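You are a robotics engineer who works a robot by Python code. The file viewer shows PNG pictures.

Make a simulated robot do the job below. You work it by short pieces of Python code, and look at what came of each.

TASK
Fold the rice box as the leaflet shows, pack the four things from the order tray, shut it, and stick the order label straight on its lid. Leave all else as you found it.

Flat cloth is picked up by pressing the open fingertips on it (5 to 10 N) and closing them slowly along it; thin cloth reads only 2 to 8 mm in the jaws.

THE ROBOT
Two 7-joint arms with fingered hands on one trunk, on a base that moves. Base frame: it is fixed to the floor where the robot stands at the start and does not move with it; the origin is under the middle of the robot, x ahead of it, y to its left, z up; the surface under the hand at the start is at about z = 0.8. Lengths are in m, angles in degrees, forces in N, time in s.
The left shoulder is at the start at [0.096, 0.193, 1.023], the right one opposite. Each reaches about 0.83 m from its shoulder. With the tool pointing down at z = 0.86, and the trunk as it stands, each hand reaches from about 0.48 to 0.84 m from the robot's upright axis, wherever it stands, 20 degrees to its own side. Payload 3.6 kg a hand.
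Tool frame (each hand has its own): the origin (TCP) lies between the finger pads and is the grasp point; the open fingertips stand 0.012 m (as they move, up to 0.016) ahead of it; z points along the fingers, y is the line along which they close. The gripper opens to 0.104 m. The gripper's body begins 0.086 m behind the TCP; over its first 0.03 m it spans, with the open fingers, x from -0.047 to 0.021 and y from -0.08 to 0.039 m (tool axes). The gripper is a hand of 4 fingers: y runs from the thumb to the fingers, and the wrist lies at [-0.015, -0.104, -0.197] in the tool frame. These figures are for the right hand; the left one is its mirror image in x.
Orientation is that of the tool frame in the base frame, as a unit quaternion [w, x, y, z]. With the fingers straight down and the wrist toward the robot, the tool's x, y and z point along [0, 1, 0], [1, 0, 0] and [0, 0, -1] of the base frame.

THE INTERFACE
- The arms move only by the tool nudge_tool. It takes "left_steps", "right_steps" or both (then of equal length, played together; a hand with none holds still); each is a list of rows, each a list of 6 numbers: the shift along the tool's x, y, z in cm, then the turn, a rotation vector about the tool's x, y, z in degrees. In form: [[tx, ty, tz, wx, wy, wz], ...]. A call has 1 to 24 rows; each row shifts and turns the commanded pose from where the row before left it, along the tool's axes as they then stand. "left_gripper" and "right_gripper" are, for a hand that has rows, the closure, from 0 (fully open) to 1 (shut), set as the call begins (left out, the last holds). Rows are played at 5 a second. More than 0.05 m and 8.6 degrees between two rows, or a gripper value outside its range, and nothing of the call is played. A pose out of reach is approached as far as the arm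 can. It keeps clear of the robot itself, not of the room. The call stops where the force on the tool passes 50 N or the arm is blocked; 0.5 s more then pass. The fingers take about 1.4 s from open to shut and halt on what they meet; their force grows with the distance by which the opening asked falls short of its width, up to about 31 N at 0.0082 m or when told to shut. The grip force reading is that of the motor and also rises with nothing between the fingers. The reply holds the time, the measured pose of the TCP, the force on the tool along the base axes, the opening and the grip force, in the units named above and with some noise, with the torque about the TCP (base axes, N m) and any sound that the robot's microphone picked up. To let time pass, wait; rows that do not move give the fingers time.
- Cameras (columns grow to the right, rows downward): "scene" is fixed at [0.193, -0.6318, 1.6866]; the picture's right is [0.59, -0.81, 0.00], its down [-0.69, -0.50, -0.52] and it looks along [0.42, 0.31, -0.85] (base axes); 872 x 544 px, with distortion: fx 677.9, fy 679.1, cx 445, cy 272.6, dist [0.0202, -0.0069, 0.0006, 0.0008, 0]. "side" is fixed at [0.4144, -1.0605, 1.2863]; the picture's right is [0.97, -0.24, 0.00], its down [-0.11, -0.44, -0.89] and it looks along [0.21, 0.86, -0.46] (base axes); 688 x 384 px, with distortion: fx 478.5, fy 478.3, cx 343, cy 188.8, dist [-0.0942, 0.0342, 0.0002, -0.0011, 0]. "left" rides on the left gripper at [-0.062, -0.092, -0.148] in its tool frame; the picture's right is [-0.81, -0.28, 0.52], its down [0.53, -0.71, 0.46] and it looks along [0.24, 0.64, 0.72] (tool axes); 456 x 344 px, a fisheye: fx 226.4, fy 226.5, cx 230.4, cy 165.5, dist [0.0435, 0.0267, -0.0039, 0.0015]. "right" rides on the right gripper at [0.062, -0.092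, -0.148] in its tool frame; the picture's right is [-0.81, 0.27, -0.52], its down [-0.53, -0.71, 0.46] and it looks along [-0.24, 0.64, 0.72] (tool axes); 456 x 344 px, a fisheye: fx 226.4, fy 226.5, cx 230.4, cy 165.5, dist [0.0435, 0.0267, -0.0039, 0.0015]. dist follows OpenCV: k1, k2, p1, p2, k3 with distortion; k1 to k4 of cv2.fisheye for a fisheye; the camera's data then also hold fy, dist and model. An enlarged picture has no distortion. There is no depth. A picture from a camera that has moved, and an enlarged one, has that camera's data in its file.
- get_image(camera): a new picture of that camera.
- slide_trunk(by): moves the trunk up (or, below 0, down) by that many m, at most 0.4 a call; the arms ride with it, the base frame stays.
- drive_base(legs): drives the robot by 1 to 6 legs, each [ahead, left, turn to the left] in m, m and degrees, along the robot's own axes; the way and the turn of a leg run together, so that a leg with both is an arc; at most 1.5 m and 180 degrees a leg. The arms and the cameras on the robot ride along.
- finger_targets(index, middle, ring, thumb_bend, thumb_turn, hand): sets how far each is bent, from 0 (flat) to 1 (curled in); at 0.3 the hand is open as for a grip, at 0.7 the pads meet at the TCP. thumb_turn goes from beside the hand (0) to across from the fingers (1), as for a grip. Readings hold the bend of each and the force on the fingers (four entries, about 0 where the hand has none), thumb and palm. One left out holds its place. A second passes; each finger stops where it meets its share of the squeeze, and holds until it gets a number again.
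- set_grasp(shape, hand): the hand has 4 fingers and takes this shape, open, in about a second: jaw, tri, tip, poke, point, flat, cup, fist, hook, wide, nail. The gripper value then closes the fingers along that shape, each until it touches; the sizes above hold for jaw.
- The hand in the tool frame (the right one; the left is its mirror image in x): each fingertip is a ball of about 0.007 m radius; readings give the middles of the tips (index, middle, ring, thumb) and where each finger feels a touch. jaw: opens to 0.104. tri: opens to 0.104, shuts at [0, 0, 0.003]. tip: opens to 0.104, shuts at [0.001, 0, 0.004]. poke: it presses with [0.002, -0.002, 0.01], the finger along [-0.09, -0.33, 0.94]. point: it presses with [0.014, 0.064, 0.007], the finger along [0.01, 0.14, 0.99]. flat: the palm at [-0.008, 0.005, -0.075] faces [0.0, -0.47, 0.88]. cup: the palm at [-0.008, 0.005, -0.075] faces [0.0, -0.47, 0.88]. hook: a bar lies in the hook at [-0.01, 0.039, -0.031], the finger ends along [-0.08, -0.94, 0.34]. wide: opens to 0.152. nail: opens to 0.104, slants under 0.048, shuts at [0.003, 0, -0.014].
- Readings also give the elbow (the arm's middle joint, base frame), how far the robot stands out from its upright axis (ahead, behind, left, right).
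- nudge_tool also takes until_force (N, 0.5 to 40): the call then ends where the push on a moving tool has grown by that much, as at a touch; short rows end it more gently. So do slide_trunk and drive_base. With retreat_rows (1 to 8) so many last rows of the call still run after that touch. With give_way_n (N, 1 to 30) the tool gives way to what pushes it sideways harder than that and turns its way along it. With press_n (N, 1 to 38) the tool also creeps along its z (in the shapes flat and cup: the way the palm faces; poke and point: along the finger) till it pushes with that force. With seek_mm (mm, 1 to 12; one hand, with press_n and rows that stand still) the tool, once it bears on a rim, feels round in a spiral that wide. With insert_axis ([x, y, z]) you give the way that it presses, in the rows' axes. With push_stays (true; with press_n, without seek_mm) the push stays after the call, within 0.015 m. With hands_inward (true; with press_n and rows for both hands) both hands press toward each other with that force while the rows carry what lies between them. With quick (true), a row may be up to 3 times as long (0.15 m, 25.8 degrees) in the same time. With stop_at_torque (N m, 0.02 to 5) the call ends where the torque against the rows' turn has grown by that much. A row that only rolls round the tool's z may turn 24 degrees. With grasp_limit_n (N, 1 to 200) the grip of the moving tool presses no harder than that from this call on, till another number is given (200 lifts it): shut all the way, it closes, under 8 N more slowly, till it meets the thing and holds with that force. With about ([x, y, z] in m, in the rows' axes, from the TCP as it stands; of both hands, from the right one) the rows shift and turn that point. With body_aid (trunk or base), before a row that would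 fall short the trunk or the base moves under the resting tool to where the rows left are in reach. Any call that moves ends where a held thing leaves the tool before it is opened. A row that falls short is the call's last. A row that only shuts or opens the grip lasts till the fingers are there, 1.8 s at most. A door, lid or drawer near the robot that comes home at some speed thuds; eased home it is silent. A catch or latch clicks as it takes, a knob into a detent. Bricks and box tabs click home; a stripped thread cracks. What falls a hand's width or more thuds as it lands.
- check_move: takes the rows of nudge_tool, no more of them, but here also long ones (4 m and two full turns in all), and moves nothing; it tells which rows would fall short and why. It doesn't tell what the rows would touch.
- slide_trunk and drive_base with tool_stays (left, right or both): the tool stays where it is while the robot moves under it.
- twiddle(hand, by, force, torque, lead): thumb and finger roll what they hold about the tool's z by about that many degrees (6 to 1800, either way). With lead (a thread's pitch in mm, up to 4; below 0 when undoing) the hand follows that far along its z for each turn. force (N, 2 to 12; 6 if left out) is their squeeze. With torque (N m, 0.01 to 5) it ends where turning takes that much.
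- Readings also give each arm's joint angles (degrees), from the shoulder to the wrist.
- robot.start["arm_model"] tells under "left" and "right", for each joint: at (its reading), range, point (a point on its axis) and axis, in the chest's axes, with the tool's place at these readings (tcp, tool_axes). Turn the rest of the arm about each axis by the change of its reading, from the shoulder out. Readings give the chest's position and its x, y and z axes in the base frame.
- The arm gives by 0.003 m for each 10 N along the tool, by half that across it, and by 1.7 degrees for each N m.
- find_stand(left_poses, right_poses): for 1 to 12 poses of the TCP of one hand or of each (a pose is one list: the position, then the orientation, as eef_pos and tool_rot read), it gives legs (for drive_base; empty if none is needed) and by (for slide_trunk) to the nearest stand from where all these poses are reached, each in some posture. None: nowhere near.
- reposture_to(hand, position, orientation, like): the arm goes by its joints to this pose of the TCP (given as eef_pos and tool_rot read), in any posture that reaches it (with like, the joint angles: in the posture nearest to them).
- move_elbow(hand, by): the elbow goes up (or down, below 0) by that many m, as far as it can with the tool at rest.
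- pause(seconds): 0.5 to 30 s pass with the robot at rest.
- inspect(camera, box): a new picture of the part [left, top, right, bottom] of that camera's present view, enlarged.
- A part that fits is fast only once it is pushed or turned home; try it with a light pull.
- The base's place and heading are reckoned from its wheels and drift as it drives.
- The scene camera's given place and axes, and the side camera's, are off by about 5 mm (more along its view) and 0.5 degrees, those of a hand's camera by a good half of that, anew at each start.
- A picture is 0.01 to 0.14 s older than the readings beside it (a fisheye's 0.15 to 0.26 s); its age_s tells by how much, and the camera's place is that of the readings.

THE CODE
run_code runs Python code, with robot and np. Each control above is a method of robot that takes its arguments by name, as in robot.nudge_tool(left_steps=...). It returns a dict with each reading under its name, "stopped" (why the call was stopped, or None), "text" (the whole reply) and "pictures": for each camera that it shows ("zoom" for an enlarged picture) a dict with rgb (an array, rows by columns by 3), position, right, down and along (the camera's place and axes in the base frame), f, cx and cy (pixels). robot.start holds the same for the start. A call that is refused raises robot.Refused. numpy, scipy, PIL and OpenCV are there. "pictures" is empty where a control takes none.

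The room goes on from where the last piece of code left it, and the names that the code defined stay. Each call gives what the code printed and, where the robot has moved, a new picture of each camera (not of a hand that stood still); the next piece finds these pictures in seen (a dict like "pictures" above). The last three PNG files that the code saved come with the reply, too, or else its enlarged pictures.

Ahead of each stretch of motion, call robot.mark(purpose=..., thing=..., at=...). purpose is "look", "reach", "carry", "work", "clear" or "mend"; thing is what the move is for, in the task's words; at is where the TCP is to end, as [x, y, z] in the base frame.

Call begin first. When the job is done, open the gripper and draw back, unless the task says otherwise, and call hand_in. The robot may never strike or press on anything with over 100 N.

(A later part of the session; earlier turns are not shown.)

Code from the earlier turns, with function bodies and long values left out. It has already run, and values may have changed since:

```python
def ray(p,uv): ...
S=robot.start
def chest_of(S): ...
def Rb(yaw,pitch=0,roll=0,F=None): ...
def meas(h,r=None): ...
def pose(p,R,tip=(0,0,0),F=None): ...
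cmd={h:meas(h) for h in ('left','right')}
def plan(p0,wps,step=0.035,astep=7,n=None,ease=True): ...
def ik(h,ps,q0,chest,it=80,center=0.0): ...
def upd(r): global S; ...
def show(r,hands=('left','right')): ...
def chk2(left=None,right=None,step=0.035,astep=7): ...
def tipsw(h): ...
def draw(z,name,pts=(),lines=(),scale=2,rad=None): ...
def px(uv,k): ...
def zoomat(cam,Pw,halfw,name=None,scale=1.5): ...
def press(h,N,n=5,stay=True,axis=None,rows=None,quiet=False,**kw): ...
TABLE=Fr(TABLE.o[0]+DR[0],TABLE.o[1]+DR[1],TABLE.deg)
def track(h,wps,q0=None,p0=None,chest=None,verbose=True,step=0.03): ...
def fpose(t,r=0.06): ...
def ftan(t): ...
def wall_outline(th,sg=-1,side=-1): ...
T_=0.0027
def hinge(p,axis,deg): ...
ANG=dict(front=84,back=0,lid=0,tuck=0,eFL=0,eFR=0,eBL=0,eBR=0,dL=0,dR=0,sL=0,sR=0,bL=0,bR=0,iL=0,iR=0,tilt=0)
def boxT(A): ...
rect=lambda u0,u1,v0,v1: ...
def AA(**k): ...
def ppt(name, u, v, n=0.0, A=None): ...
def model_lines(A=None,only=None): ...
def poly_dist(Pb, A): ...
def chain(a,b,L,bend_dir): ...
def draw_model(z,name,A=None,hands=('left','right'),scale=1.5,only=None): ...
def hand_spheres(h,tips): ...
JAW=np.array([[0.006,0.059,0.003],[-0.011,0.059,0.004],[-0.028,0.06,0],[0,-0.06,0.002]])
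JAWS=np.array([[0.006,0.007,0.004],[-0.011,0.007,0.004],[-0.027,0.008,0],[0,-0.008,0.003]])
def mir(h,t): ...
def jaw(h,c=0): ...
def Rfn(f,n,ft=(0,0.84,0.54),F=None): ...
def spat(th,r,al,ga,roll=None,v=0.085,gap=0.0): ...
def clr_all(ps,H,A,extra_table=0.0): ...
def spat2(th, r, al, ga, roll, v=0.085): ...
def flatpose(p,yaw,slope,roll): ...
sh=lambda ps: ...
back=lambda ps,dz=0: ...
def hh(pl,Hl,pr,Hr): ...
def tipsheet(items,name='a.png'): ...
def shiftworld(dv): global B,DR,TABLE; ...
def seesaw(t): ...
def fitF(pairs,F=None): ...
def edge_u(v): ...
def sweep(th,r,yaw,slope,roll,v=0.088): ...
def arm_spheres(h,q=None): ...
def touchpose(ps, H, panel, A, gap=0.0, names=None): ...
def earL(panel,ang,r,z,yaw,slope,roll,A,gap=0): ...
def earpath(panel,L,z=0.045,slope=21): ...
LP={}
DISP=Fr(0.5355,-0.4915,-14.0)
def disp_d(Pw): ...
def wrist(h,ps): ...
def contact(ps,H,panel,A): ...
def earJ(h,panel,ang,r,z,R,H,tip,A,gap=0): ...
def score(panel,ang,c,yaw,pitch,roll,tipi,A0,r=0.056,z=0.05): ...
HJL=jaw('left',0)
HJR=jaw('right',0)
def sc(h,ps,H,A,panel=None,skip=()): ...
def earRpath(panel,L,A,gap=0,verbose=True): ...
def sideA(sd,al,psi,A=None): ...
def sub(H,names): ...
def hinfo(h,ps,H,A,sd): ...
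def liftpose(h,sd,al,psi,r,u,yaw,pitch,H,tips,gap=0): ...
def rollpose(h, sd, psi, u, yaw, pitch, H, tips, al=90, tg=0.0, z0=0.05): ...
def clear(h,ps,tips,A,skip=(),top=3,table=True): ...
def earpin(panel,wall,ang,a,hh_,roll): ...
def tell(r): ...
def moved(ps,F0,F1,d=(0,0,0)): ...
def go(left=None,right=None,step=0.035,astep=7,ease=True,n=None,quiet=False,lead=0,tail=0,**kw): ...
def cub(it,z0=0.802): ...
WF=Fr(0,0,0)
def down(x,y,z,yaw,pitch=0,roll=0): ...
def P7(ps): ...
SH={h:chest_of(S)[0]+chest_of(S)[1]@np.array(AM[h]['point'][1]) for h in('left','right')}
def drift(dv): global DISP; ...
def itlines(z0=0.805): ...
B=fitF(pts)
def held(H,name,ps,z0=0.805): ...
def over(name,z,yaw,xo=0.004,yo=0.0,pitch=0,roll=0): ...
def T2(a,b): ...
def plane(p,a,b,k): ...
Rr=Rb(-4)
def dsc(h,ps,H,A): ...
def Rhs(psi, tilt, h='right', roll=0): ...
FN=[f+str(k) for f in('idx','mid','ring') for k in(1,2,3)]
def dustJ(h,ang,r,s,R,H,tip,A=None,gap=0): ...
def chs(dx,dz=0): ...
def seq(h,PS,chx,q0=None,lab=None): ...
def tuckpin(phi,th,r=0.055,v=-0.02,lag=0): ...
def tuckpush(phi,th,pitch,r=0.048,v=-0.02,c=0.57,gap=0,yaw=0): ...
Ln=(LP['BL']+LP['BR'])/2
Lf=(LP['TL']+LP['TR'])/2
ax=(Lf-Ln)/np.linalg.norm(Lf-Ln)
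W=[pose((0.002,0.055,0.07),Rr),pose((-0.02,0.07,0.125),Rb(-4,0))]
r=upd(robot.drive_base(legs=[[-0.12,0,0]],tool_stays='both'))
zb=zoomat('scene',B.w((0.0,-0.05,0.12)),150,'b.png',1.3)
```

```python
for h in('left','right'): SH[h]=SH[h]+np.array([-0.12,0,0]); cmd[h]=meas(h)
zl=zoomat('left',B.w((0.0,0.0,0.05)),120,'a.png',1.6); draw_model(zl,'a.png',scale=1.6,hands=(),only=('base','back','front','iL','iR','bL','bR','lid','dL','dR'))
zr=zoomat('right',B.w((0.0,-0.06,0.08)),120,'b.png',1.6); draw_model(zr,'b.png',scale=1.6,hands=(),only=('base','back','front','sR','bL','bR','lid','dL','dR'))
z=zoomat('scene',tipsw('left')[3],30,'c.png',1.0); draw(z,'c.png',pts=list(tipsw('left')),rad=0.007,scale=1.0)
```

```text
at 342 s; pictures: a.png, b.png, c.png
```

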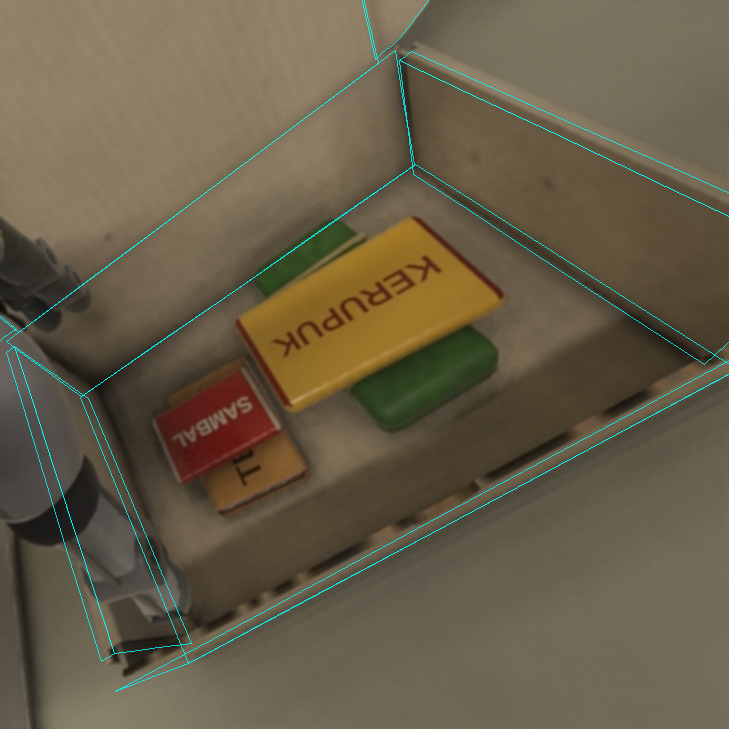

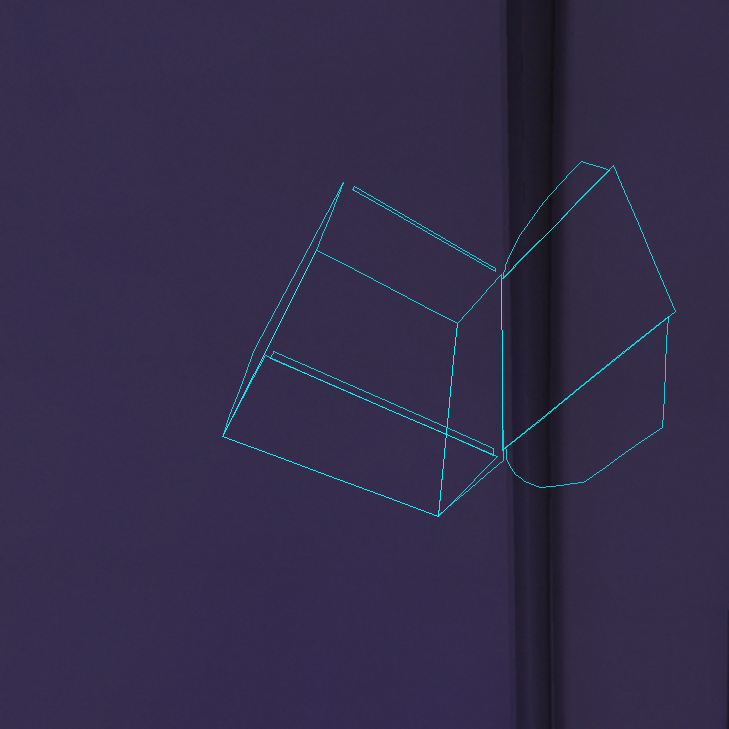

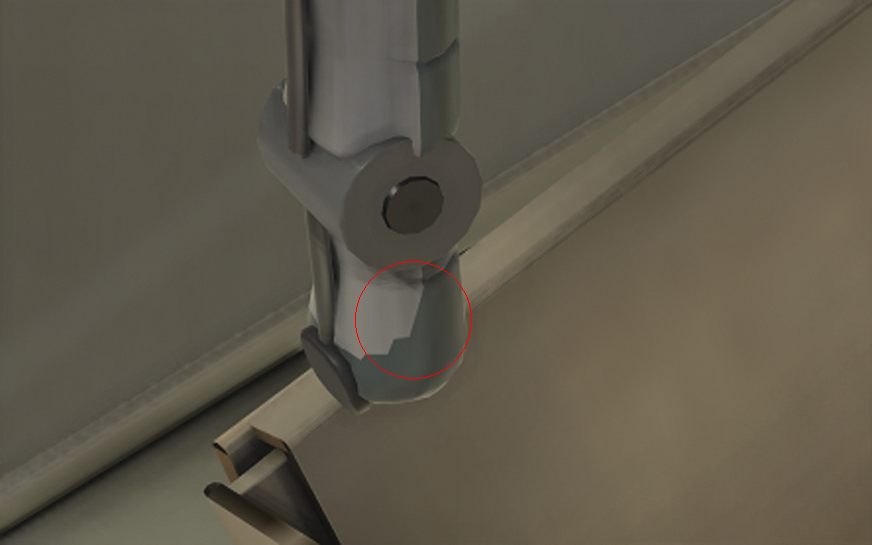

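```python
drift((0.003,-0.0015,0))
draw_model(zl,'a.png',scale=1.6,hands=(),only=('base','back','front','iL','iR','bL','bR','lid','dL','dR'))
zb=zoomat('scene',B.w((0.0,-0.05,0.12)),150,'b.png',1.3)
draw(zb,'b.png',pts=list(tipsw('left'))+list(tipsw('right')),rad=0.007,scale=1.3)
def holdpose(h,u,H,psi=88,tilt=12,vtip=0.095,A=None,gap=0.0):
    sg=-1 if h=='right' else 1; R=Rhs(psi,tilt,h); nm,C,rr=H; i=max(k for k,n_ in enumerate(nm) if n_=='ring3')
    ps=pose((u,sg*vtip,0.13),R,C[i]); pn='bR' if h=='right' else 'bL'
    for k in range(30):
        d=(poly_dist(B.b(ps[0]+C@R.T),A or ANG)[pn]-rr).min()-gap
        if abs(d)<1e-4: break
        ps=(ps[0]-[0,0,d],R)
    return ps
for tilt in (5,12,20):
  for h,u in (('left',-0.005),('right',-0.025)):
    H=HJL if h=='left' else HJR; A=ANG if h=='left' else AA(dR=95)
    ps_=holdpose(h,u,H,tilt=tilt,A=A); pn='bR' if h=='right' else 'bL'
    q,e,pts=ik(h,ps_,S[h+'_joint angles'],chest_of(S),center=0.15)
    print(tilt,h,(B.b(ps_[0])*1000).round(),contact(ps_,H,pn,A),clear(h,ps_,H,A,skip=('bL','bR','sL','sR','iL','iR','eFL','eBL','eFR','eBR'),top=3),round(e,3),q.round().astype(int).tolist(),pts[3].round(2))
```

```text
5 left [-65.  90. 118.] ('ring2', array([ -2., 209.,  -8.])) [(43, 'front', 'th2'), (76, 'TABLE', 'wrist'), (79, 'dL', 'mid2')] 0.0 [90, 67, -82, 115, 65, 12, 90] [0.3  0.55 1.01]
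5 right [-85. -90. 118.] ('ring2', array([ -22., -209.,   -8.])) [(39, 'front', 'palm'), (45, 'dR', 'idx2'), (76, 'TABLE', 'wrist')] 0.0 [36, 45, -11, 119, 97, -30, 38] [ 0.22 -0.32  0.86]
12 left [-65.  87. 116.] ('ring2', array([ -2., 210.,  -7.])) [(42, 'front', 'th3'), (78, 'base', 'ring3'), (78, 'lid', 'mid2')] 0.0 [79, 67, -66, 118, 95, -2, 55] [0.3  0.55 0.99]
12 right [-85. -87. 116.] ('ring2', array([ -22., -210.,   -7.])) [(40, 'front', 'palm'), (46, 'dR', 'idx2'), (78, 'base', 'ring3')] 0.0 [39, 48, -13, 121, 86, -32, 48] [ 0.23 -0.33  0.88]
20 left [-65.  83. 112.] ('ring2', array([ -2., 210.,  -7.])) [(40, 'front', 'th3'), (76, 'base', 'ring3'), (78, 'TABLE', 'ring3')] 0.0 [73, 64, -55, 120, 66, -16, 79] [0.29 0.55 0.98]
20 right [-85. -83. 112.] ('ring2', array([ -22., -210.,   -7.])) [(42, 'front', 'palm'), (47, 'dR', 'mid2'), (76, 'base', 'ring3')] 0.0 [43, 49, -14, 124, 75, -38, 57] [ 0.24 -0.34  0.88]
at 344 s; pictures: a.png, b.png
```

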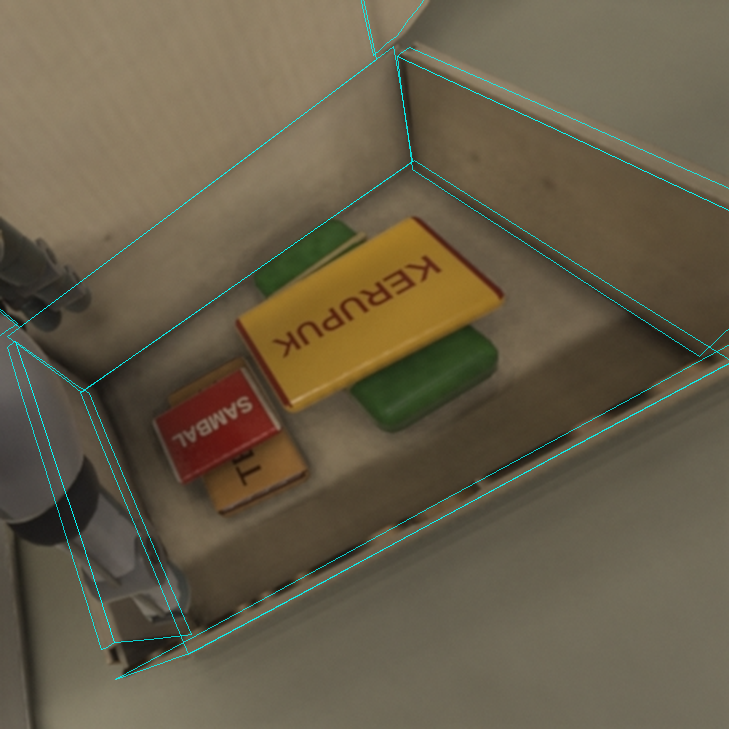

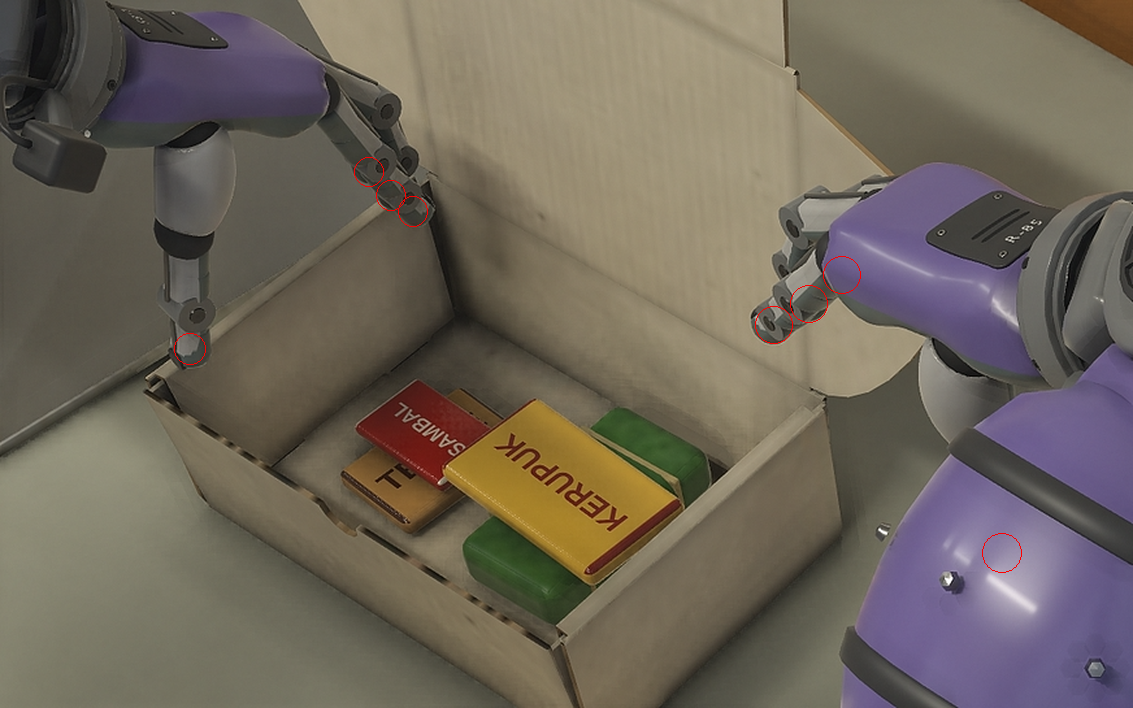

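```python
hL=holdpose('left',0.012,HJL,tilt=14,vtip=0.095)
WL=[pose((-0.04,0.085,0.145),Rhs(88,50,'left')),(hL[0]+[0,0,0.008],hL[1])]
def dpath(h,angs,r=0.05,s=0.048,A0=None):
    H=HJR if h=='right' else HJL
    return [dustJ(h,a,r,s,Rhs(np.interp(a,[0,45,140],[95,88,85]),16,h),H,mir(h,JAW[0]),A=A0) for a in angs]
DP=dpath('right',[0,15,30,45,60,75,90,105,118,130,139])
for p_,A in DP: print(A['dR'],(B.b(p_[0])*1000).round(),dsc('right',p_,HJR,A))
p0=DP[0][0]
WR=[(p0[0]+B.R@[0.0,-0.075,0.02],Rhs(92,25)),(p0[0]+B.R@[0.012,-0.045,0],p0[1]),(p0[0]+B.R@[0.008,0,0],p0[1])]
for h,W,H in(('left',WL,HJL),('right',WR,HJR)):
    print(h,[ (clear(h,p_,H,ANG,top=1)[0]) for p_ in plan(cmd[h],W,0.03)]); track(h,W)
chk2(left=WL,right=WR)
track('right',WR+[p_ for p_,A in DP])
```

```text
0 [  42. -171.  121.] ['idx3', 's', 48, 'r', 50, [(41, 'lid', 'idx3'), (46, 'back', 'mid3')], 'w', 0.506]
15 [  28. -169.  123.] ['idx3', 's', 48, 'r', 50, [(42, 'lid', 'idx3'), (43, 'sR', 'mid3')], 'w', 0.484]
30 [  15. -164.  124.] ['idx3', 's', 48, 'r', 50, [(42, 'bR', 'mid3'), (42, 'lid', 'idx3')], 'w', 0.462]
45 [   3. -156.  125.] ['idx3', 's', 48, 'r', 50, [(37, 'sR', 'ring3'), (38, 'bR', 'ring3')], 'w', 0.439]
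60 [  -7. -147.  127.] ['idx3', 's', 48, 'r', 50, [(29, 'sR', 'ring3'), (30, 'bR', 'ring3')], 'w', 0.425]
75 [ -14. -135.  127.] ['idx3', 's', 48, 'r', 50, [(21, 'bR', 'ring3'), (21, 'sR', 'ring3')], 'w', 0.412]
90 [ -18. -122.  128.] ['idx3', 's', 48, 'r', 50, [(13, 'bR', 'ring3'), (13, 'sR', 'ring3')], 'w', 0.402]
105 [ -19. -108.  128.] ['idx3', 's', 48, 'r', 50, [(9, 'bR', 'ring3'), (11, 'sR', 'ring3')], 'w', 0.396]
118 [-17. -96. 128.] ['idx3', 's', 48, 'r', 50, [(11, 'bR', 'ring3'), (12, 'iR', 'ring3')], 'w', 0.393]
130 [-13. -86. 127.] ['idx3', 's', 48, 'r', 50, [(13, 'bR', 'ring3'), (13, 'iR', 'ring3')], 'w', 0.393]
139 [ -9. -79. 127.] ['idx3', 's', 48, 'r', 50, [(13, 'bR', 'ring2'), (14, 'iR', 'ring2')], 'w', 0.395]
left [(34, 'front', 'th3'), (36, 'bL', 'ring3'), (36, 'bL', 'ring3'), (35, 'bL', 'ring3'), (35, 'bL', 'ring3'), (36, 'bL', 'ring3'), (36, 'bL', 'ring3'), (33, 'bL', 'ring3'), (28, 'bL', 'ring3'), (23, 'bL', 'ring3'), (20, 'bL', 'ring3'), (16, 'bL', 'ring3'), (11, 'bL', 'ring2'), (8, 'bL', 'ring2')]
left err 0.0000 min margins [58, 62, 77, 23, 77, 30, 93] end [73, 62, -55, 116, 87, -11, 61] elbow z min 0.97
right [(69, 'dR', 'ring3'), (61, 'dR', 'ring3'), (55, 'dR', 'ring3'), (49, 'dR', 'ring3'), (45, 'dR', 'ring3'), (43, 'dR', 'ring3'), (42, 'dR', 'ring3'), (41, 'dR', 'mid3'), (40, 'dR', 'mid3'), (38, 'dR', 'idx3'), (37, 'dR', 'idx3'), (37, 'dR', 'idx3'), (39, 'dR', 'idx3'), (41, 'dR', 'idx3'), (45, 'dR', 'idx3'), (49, 'dR', 'idx3'), (34, 'dR', 'idx3'), (22, 'dR', 'idx3'), (9, 'dR', 'idx3'), (8, 'dR', 'idx3')]
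right err 0.0000 min margins [69, 66, 116, 60, 46, 14, 120] end [73, 43, -26, 75, 115, -55, 14] elbow z min 0.92
['every row is in reach']
right err 0.0000 min margins [69, 66, 111, 34, 45, 14, 112] end [65, 52, -36, 110, 80, -26, 60] elbow z min 0.92
at 346 s; pictures: scene, side
```

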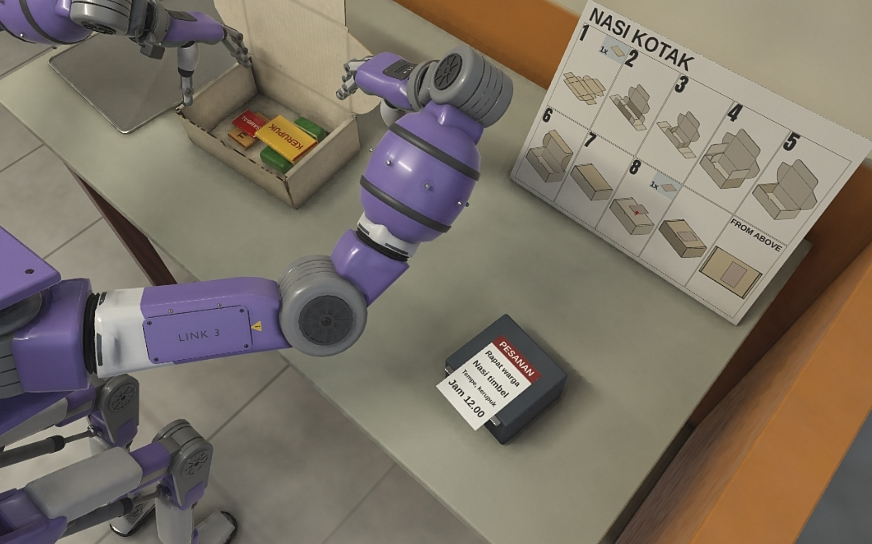

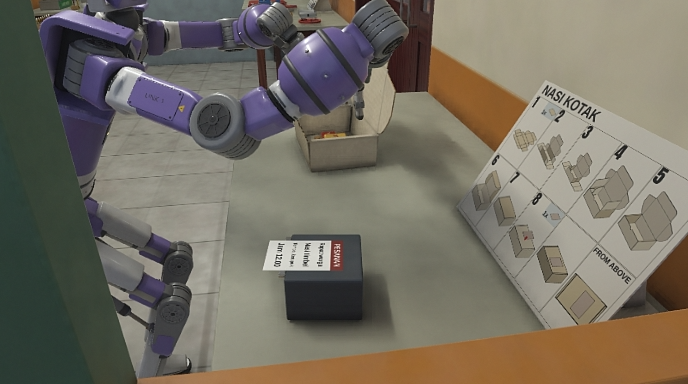

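```python
robot.mark(purpose='reach',thing='right dust flap of the lid',at=[float(v) for v in WR[-1][0]])
r=go(left=WL,right=WR,left_gripper=0.0,right_gripper=0.0,astep=7.5)
r=press('left',13,n=7,axis=(0,0,-1)); tell(r)
zb=zoomat('scene',B.w((0.02,-0.02,0.11)),150,'b.png',1.3)
zs=zoomat('side',B.w((0.04,-0.12,0.13)),70,'c.png',1.5)
```

```text
left tcp(box mm) [-44.9  87.6 122.7] F(box) [ 0.3 -0.3  0. ] open 0.0973 ff [0.1, 0.0, 0.0, 0.0, 0.0, 0.1] q [74, 63, -55, 115, 88, -11, 60]
    tips(box mm) [[12.1, 85.9, 127.4], [13.3, 88.5, 110.9], [14.8, 95.4, 96.8], [-103.5, 84.2, 122.2]]
right tcp(box mm) [  48.4 -169.5  120.7] F(box) [ 0.4  0.1 -0.1] open 0.1033 ff [0.0, 0.0, 0.1, 0.1, 0.0, 0.1] q [70, 37, -14, 75, 104, -62, 18]
    tips(box mm) [[106.8, -160.2, 125.7], [107.3, -163.4, 108.9], [108.7, -171.9, 95.1], [-10.2, -172.7, 120.4]]
    ["left joints allow a turn about the tool's z of: [0.0, 0.0]", "right joints allow a turn about the tool's z of: [110.0, -60.0]"]
left tcp(box mm) [-47.5  86.6 104.3] F(box) [-0.8 -1.3 10.5] open 0.0973 ff [0.0, 0.0, 11.0, 0.0, 0.0, 0.0] q [70, 61, -54, 114, 94, -9, 49]
    tips(box mm) [[9.3, 85.0, 110.5], [11.7, 87.7, 95.2], [11.9, 94.4, 84.7], [-106.1, 83.0, 102.2]]
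    ["left joints allow a turn about the tool's z of: [0.0, 0.0]", 'heard: click, click']
['left_touch: [-, -, [0.0288, 0.0603, -0.0191], -]', 'heard: click, click']
at 353 s; pictures: scene, right, left, side, b.png, c.png
```

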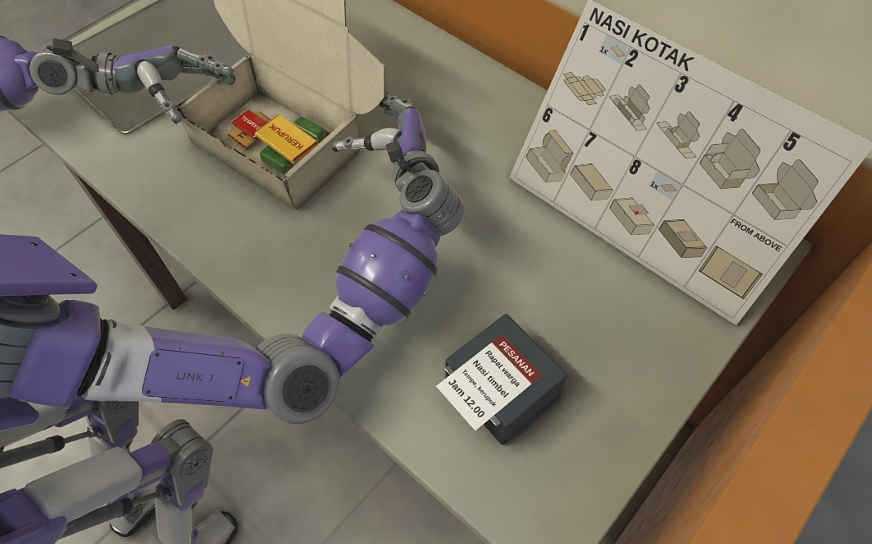

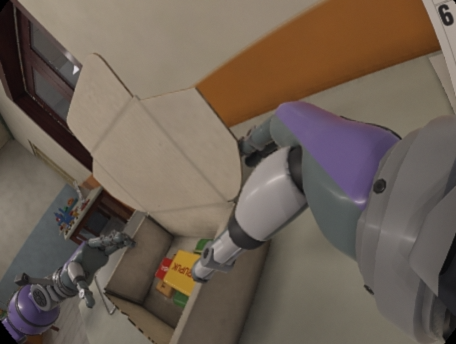

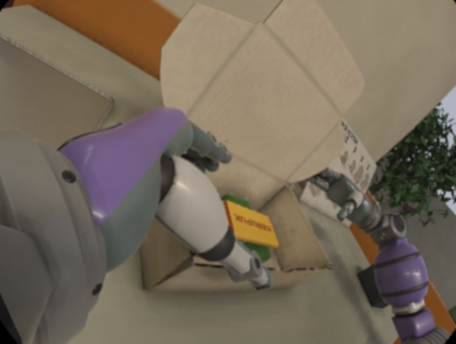

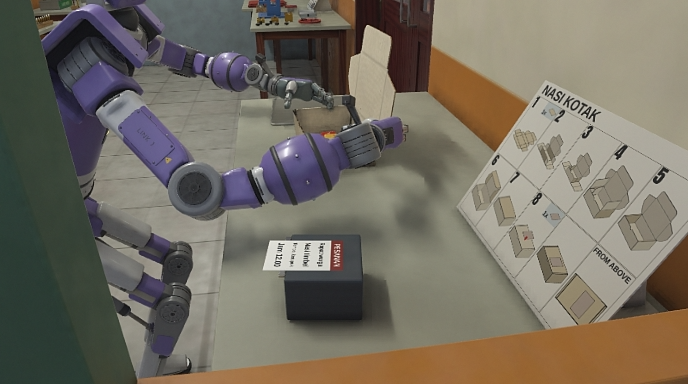

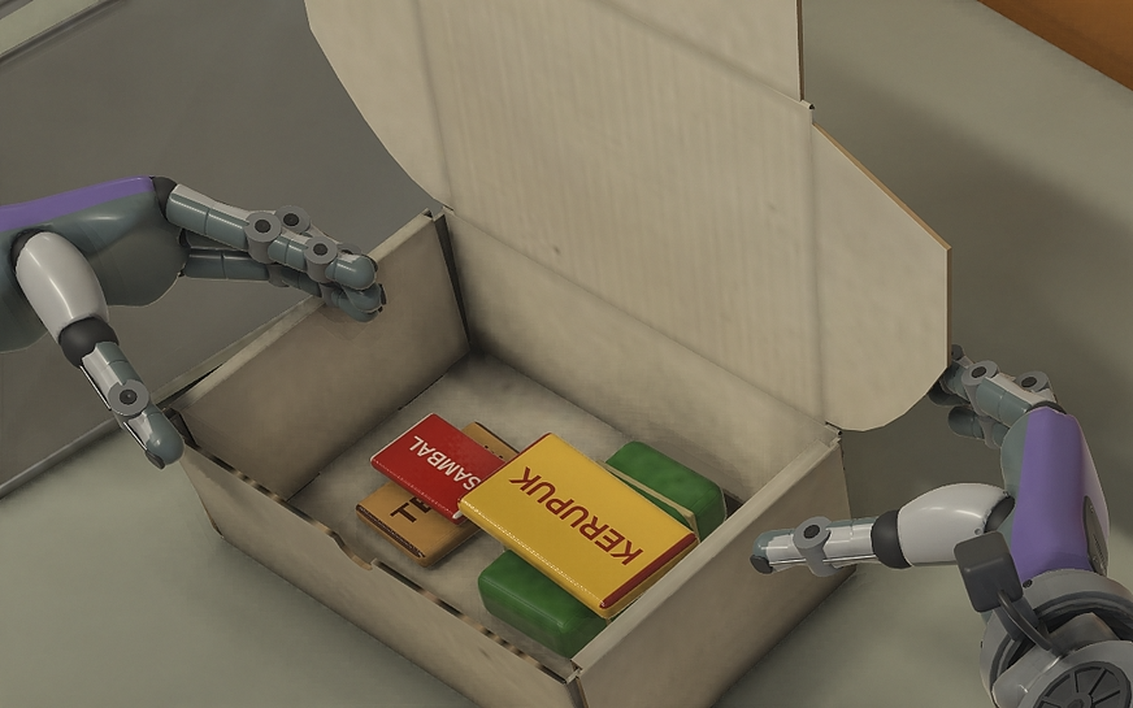

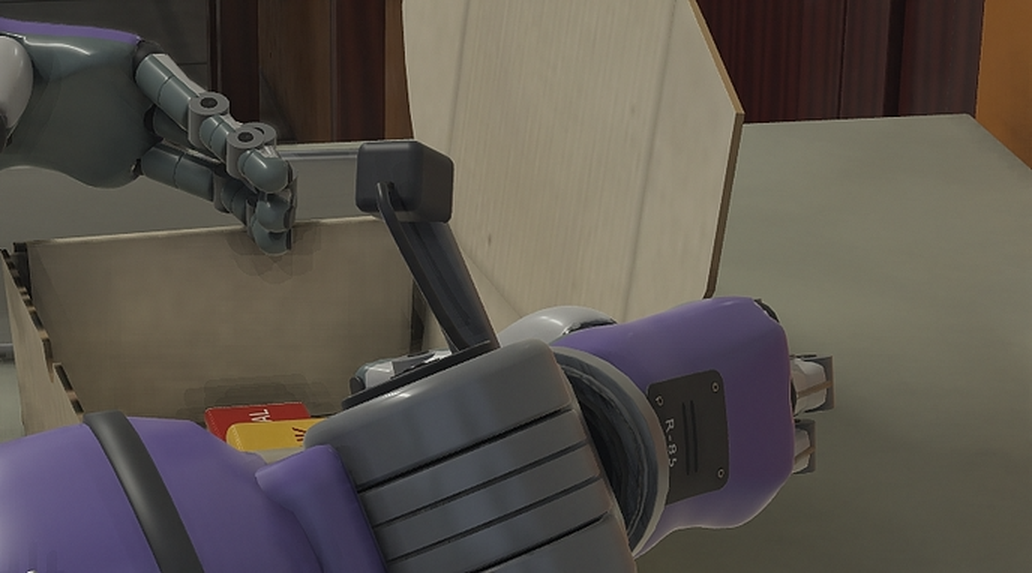

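```python
hR=holdpose('right',0.005,HJR,tilt=14,vtip=0.095)
c=cmd['right']
WR=[(c[0]+B.R@[0.0,-0.042,0.0],c[1]),pose((-0.005,-0.205,0.123),Rhs(90,15)),pose((-0.04,-0.14,0.124),hR[1]),(hR[0]+[0,0,0.006],hR[1])]
DPL=dpath('left',[0,15,30,45,60,75,90,105,118,130,139]); p0=DPL[0][0]
c=cmd['left']
WL=[(c[0]+B.R@[0,0.0,0.022],c[1]),pose((-0.04,0.14,0.128),Rhs(88,14,'left')),pose((-0.005,0.208,0.123),Rhs(90,15,'left')),(p0[0]+B.R@[0.010,0.042,0],p0[1]),(p0[0]+B.R@[0.008,0,0],p0[1])]
for h,W,H in(('left',WL,HJL),('right',WR,HJR)):
    print(h,[ (clear(h,p_,H,ANG,top=1)[0]) for p_ in plan(cmd[h],W,0.025)]); track(h,W)
chk2(left=WL,right=WR)
track('left',WL+[p_ for p_,A in DPL]);
```

```text
left [(2, 'bL', 'ring2'), (11, 'bL', 'ring3'), (10, 'bL', 'ring3'), (21, 'sL', 'ring3'), (37, 'bL', 'ring3'), (43, 'dL', 'mid2'), (40, 'dL', 'idx3'), (36, 'dL', 'idx3'), (23, 'dL', 'idx3'), (21, 'dL', 'idx3'), (17, 'dL', 'idx3'), (8, 'dL', 'idx3'), (8, 'dL', 'idx3')]
left err 0.0000 min margins [95, 66, 94, 29, 40, 60, 118] end [74, 43, -29, 77, 116, -51, 15] elbow z min 0.93
right [(8, 'dR', 'idx3'), (18, 'dR', 'idx3'), (19, 'dR', 'idx3'), (26, 'dR', 'idx3'), (38, 'dR', 'idx3'), (42, 'dR', 'mid3'), (40, 'bR', 'mid3'), (22, 'bR', 'ring3'), (5, 'bR', 'ring3'), (4, 'bR', 'ring3'), (6, 'bR', 'ring2')]
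right err 0.0000 min margins [98, 61, 131, 28, 56, 50, 123] end [47, 45, -16, 116, 84, -36, 49] elbow z min 0.87
['every row is in reach']
left err 0.0000 min margins [94, 67, 94, 29, 40, 58, 105] end [68, 52, -42, 110, 74, -24, 67] elbow z min 0.92
at 355 s; pictures: scene, left, side
```

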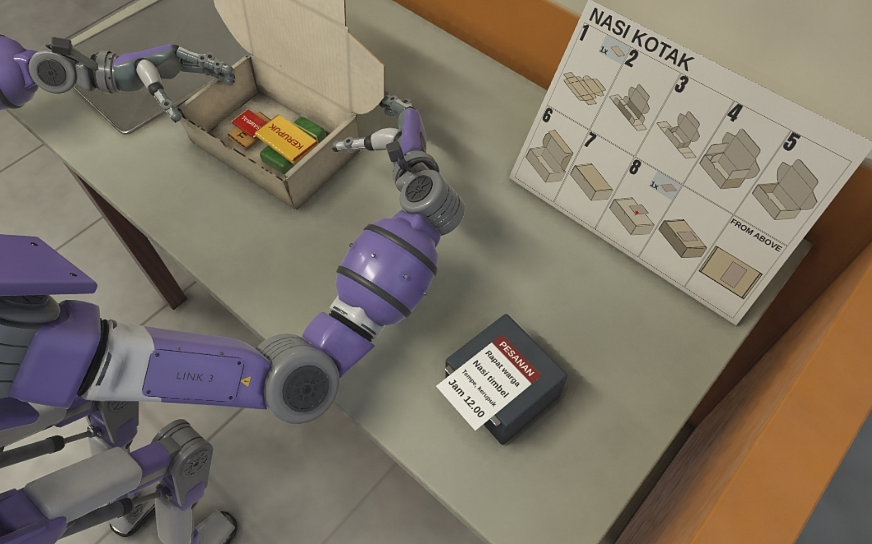

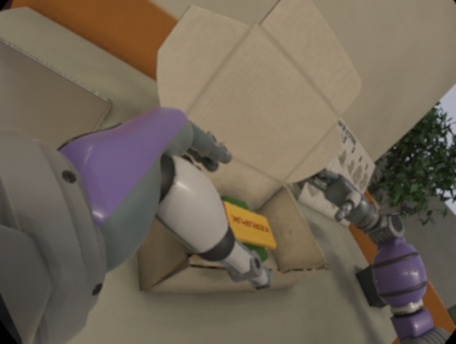

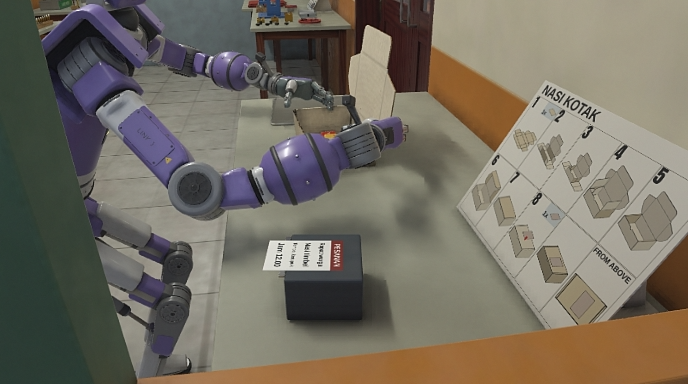

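```python
WR[2]=pose((-0.04,-0.14,0.131),hR[1]); WR[3]=(hR[0]+[0,0,0.011],hR[1]); WR.append((hR[0]+[0,0,0.003],hR[1]))
cmd['left']=meas('left'); c=cmd['left']
WL[0]=(c[0]+B.R@[0,0.0,0.030],c[1]); WL[1]=pose((-0.04,0.14,0.135),Rhs(88,14,'left')); WL[2]=pose((-0.005,0.208,0.128),Rhs(90,15,'left'))
WL[3]=(WL[3][0]+[0,0,0.003],WL[3][1]); WL[4]=(WL[4][0]+[0.002,0,0.003],WL[4][1])
robot.mark(purpose='work',thing='right side wall tabs of the rice box',at=[float(v) for v in hR[0]])
r=go(left=WL,right=WR,step=0.025); cmd['left']=meas('left')
r=press('right',14,n=7,axis=(0,0,-1)); tell(r)
zb=zoomat('scene',B.w((0.02,-0.02,0.11)),150,'b.png',1.3)
```

```text
left tcp(box mm) [ 52.1 170.6 117.4] F(box) [-0.7  0.2 -0.2] open 0.0973 ff [0.1, 0.0, 0.0, 0.0, 0.0, 0.0] q [78, 46, -37, 75, 122, -49, 13]
    tips(box mm) [[108.5, 161.7, 120.7], [110.7, 164.5, 105.1], [112.3, 173.1, 90.0], [-6.5, 174.5, 118.2]]
right tcp(box mm) [-55.7 -83.4 117.7] F(box) [ 0.9  0.2 -0.4] open 0.1033 ff [0.1, 0.0, 0.0, 0.0, 0.1, 0.0] q [46, 44, -15, 116, 83, -38, 49]
    tips(box mm) [[3.4, -81.7, 122.9], [3.5, -84.4, 106.0], [3.8, -92.5, 91.9], [-114.3, -79.3, 117.4]]
    ["left joints allow a turn about the tool's z of: [60.0, -100.0]", "right joints allow a turn about the tool's z of: [150.0, -180.0]"]
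right tcp(box mm) [-55.8 -84.4 102.5] F(box) [-0.7  0.2 12.8] open 0.1033 ff [0.0, 0.0, 12.8, 0.0, 0.0, 0.0] q [44, 42, -15, 114, 85, -36, 44]
    tips(box mm) [[3.1, -82.6, 109.6], [3.7, -85.3, 92.8], [4.7, -92.7, 81.6], [-114.4, -80.4, 100.3]]
    ["right joints allow a turn about the tool's z of: [180.0, -180.0]", 'heard: click, click']
['right_touch: [-, -, [-0.0302, 0.0594, -0.0265], -]', 'heard: click, click']
at 361 s; pictures: scene, right, left, side, b.png
```

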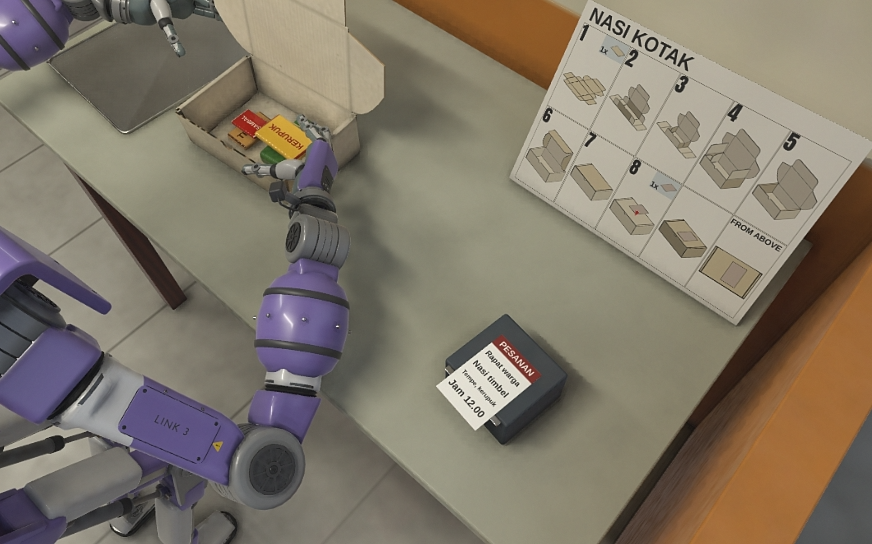

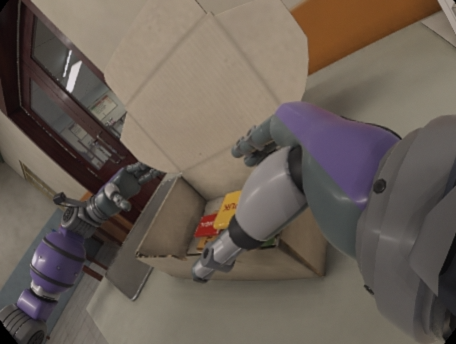

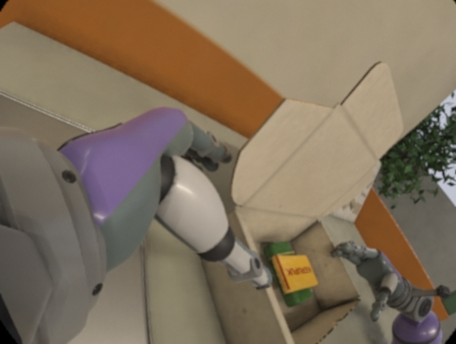

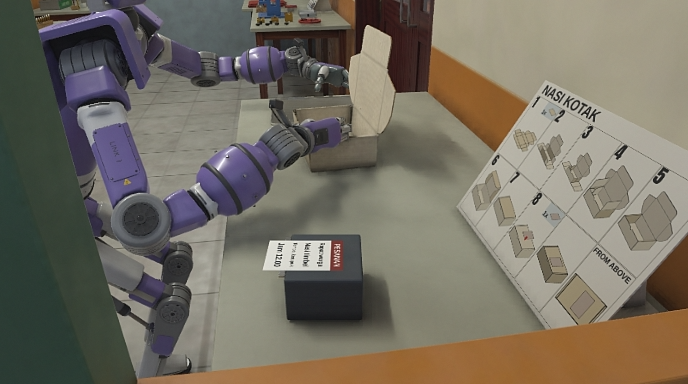

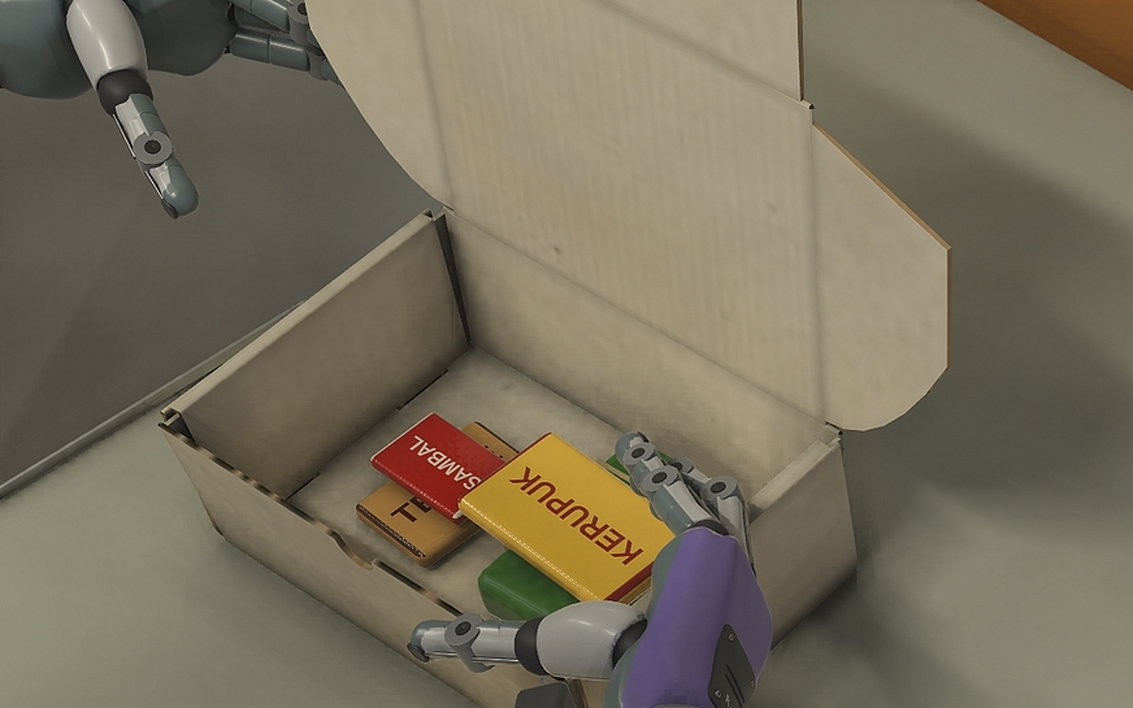

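```python
robot.mark(purpose='work',thing='left dust flap of the lid',at=[float(v) for v in DPL[-1][0][0]])
r=go(left=[p_ for p_,A in DPL[:7]],step=0.012); tell(r)
zl=zoomat('left',B.w((0.05,0.10,0.15)),130,'a.png',1.5); draw_model(zl,'a.png',A=AA(dL=90),scale=1.5,hands=(),only=('back','bL','lid','dL','dR','tuck'))
zb=zoomat('scene',B.w((0.05,0.05,0.15)),110,'b.png',1.3); draw_model(zb,'b.png',A=AA(dL=90),scale=1.3,hands=(),only=('back','bL','lid','dL','dR','tuck'))
```

```text
left tcp(box mm) [-18.1 124.  129.2] F(box) [0.9 1.9 0. ] open 0.0963 ff [2.4, 0.0, 0.1, 0.0, 0.1, 0.0] q [73, 62, -49, 109, 104, -17, 44]
    tips(box mm) [[40.0, 123.1, 134.0], [41.1, 126.7, 118.1], [41.6, 135.5, 103.0], [-76.6, 119.0, 128.7]]
    ["left joints allow a turn about the tool's z of: [0.0, 0.0]"]
['left_touch: [[-0.0071, 0.056, 0.0081], -, -, -]', 'right_touch: [-, -, [-0.034, 0.0578, -0.0268], -]']
at 365 s; pictures: scene, left, side, a.png, b.png
```

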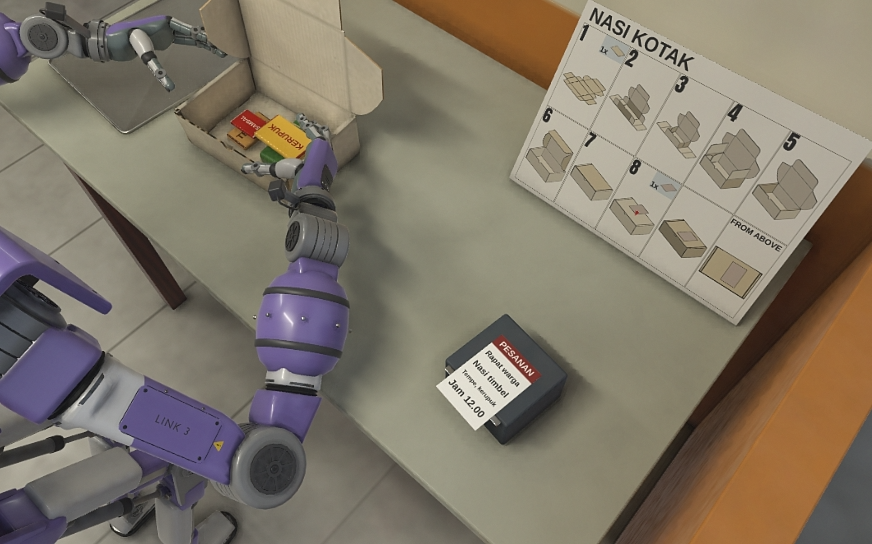

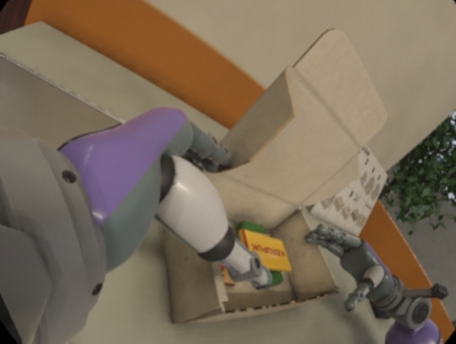

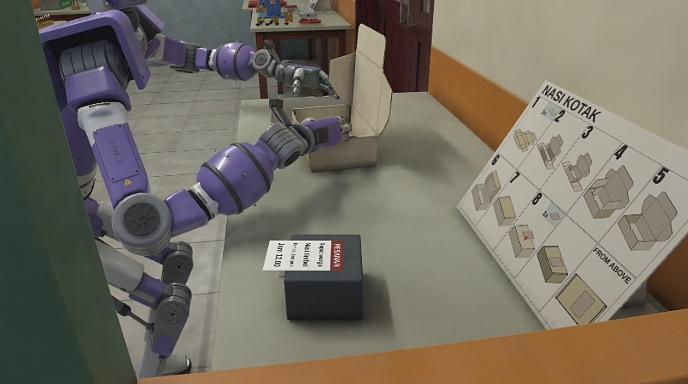

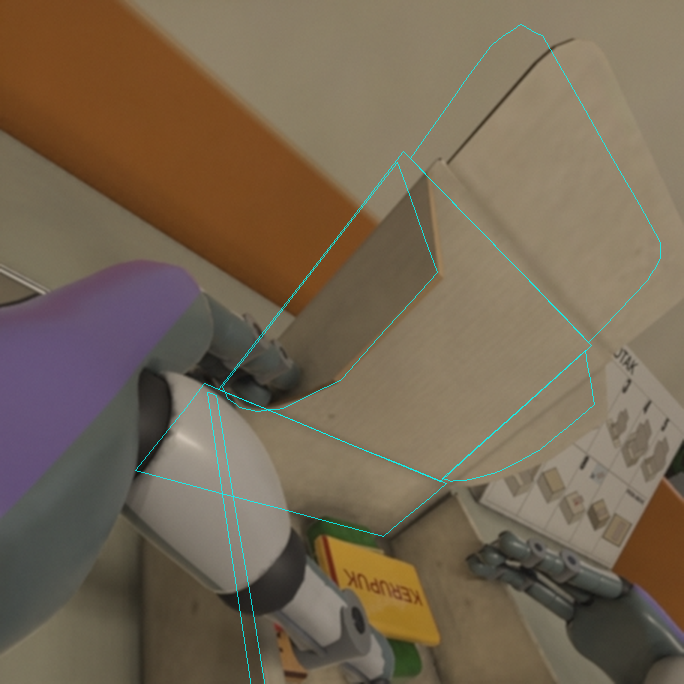

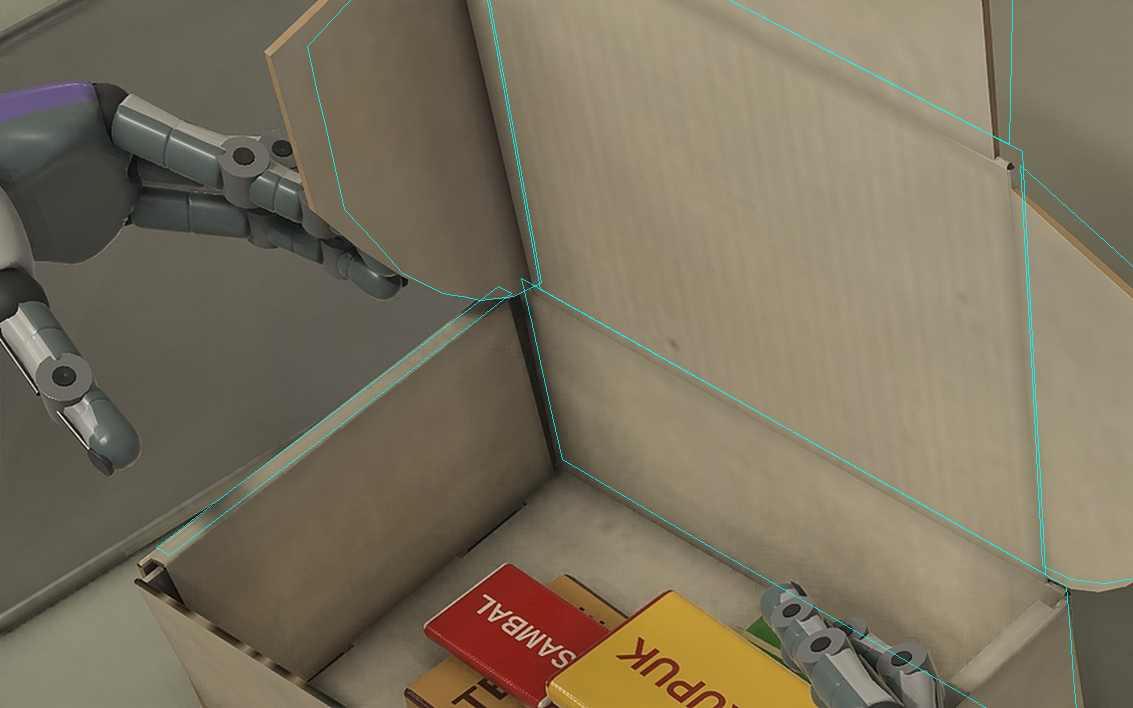

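```python
from scipy.optimize import least_squares
def fitA(obs,free,A=None,shift=False,prior=0.15):
    A=dict(A or ANG); x0=np.array([A[k] for k in free]+([0,0] if shift else []),float)
    def res(x):
        A_=dict(A); A_.update(dict(zip(free,x))); d=np.array([x[-2],x[-1],0])/1000 if shift else 0; out=[]
        for (p,uv,k,pn,u,v,n) in obs:
            X=B.w(ppt(pn,u,v,n,A_)+d); o,dd=ray(p,px(uv,k)); e=np.cross(X-o,dd)*1000; out+=list(e)
        return np.r_[out,(x-x0)*0.003,(x[-2:]*prior if shift else [])]
    s=least_squares(res,x0); A.update(dict(zip(free,[round(float(v),1) for v in s.x])))
    print(dict(zip(list(free)+['du','dv'],s.x.round(1).tolist())),'res mm',np.linalg.norm(s.fun[:3*len(obs)].reshape(-1,3),axis=1).round(1)); return A
r=go(left=[p_ for p_,A in DPL[7:]],step=0.011); tell(r)
zl=zoomat('left',B.w((0.05,0.10,0.17)),130,'a.png',1.5)
zb=zoomat('scene',B.w((0.07,0.02,0.17)),120,'b.png',1.3)
zs=zoomat('side',B.w((0.07,0.0,0.18)),80,'c.png',1.5)
```

```text
left tcp(box mm) [ -8.4  81.2 127.1] F(box) [-0.2  2.3  0.5] open 0.098 ff [1.8, 0.0, 0.1, 0.0, 0.2, 0.1] q [79, 57, -56, 110, 72, -15, 76]
    tips(box mm) [[50.0, 81.5, 132.4], [50.6, 85.8, 115.9], [50.8, 94.7, 100.8], [-66.7, 74.3, 126.8]]
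    ["left joints allow a turn about the tool's z of: [0.0, -170.0]"]
['left_touch: [[-0.0104, 0.0651, 0.0068], -, -, -]', 'right_touch: [-, -, [-0.0342, 0.0583, -0.0269], -]']
at 368 s; pictures: scene, left, side, a.png, b.png, c.png
```

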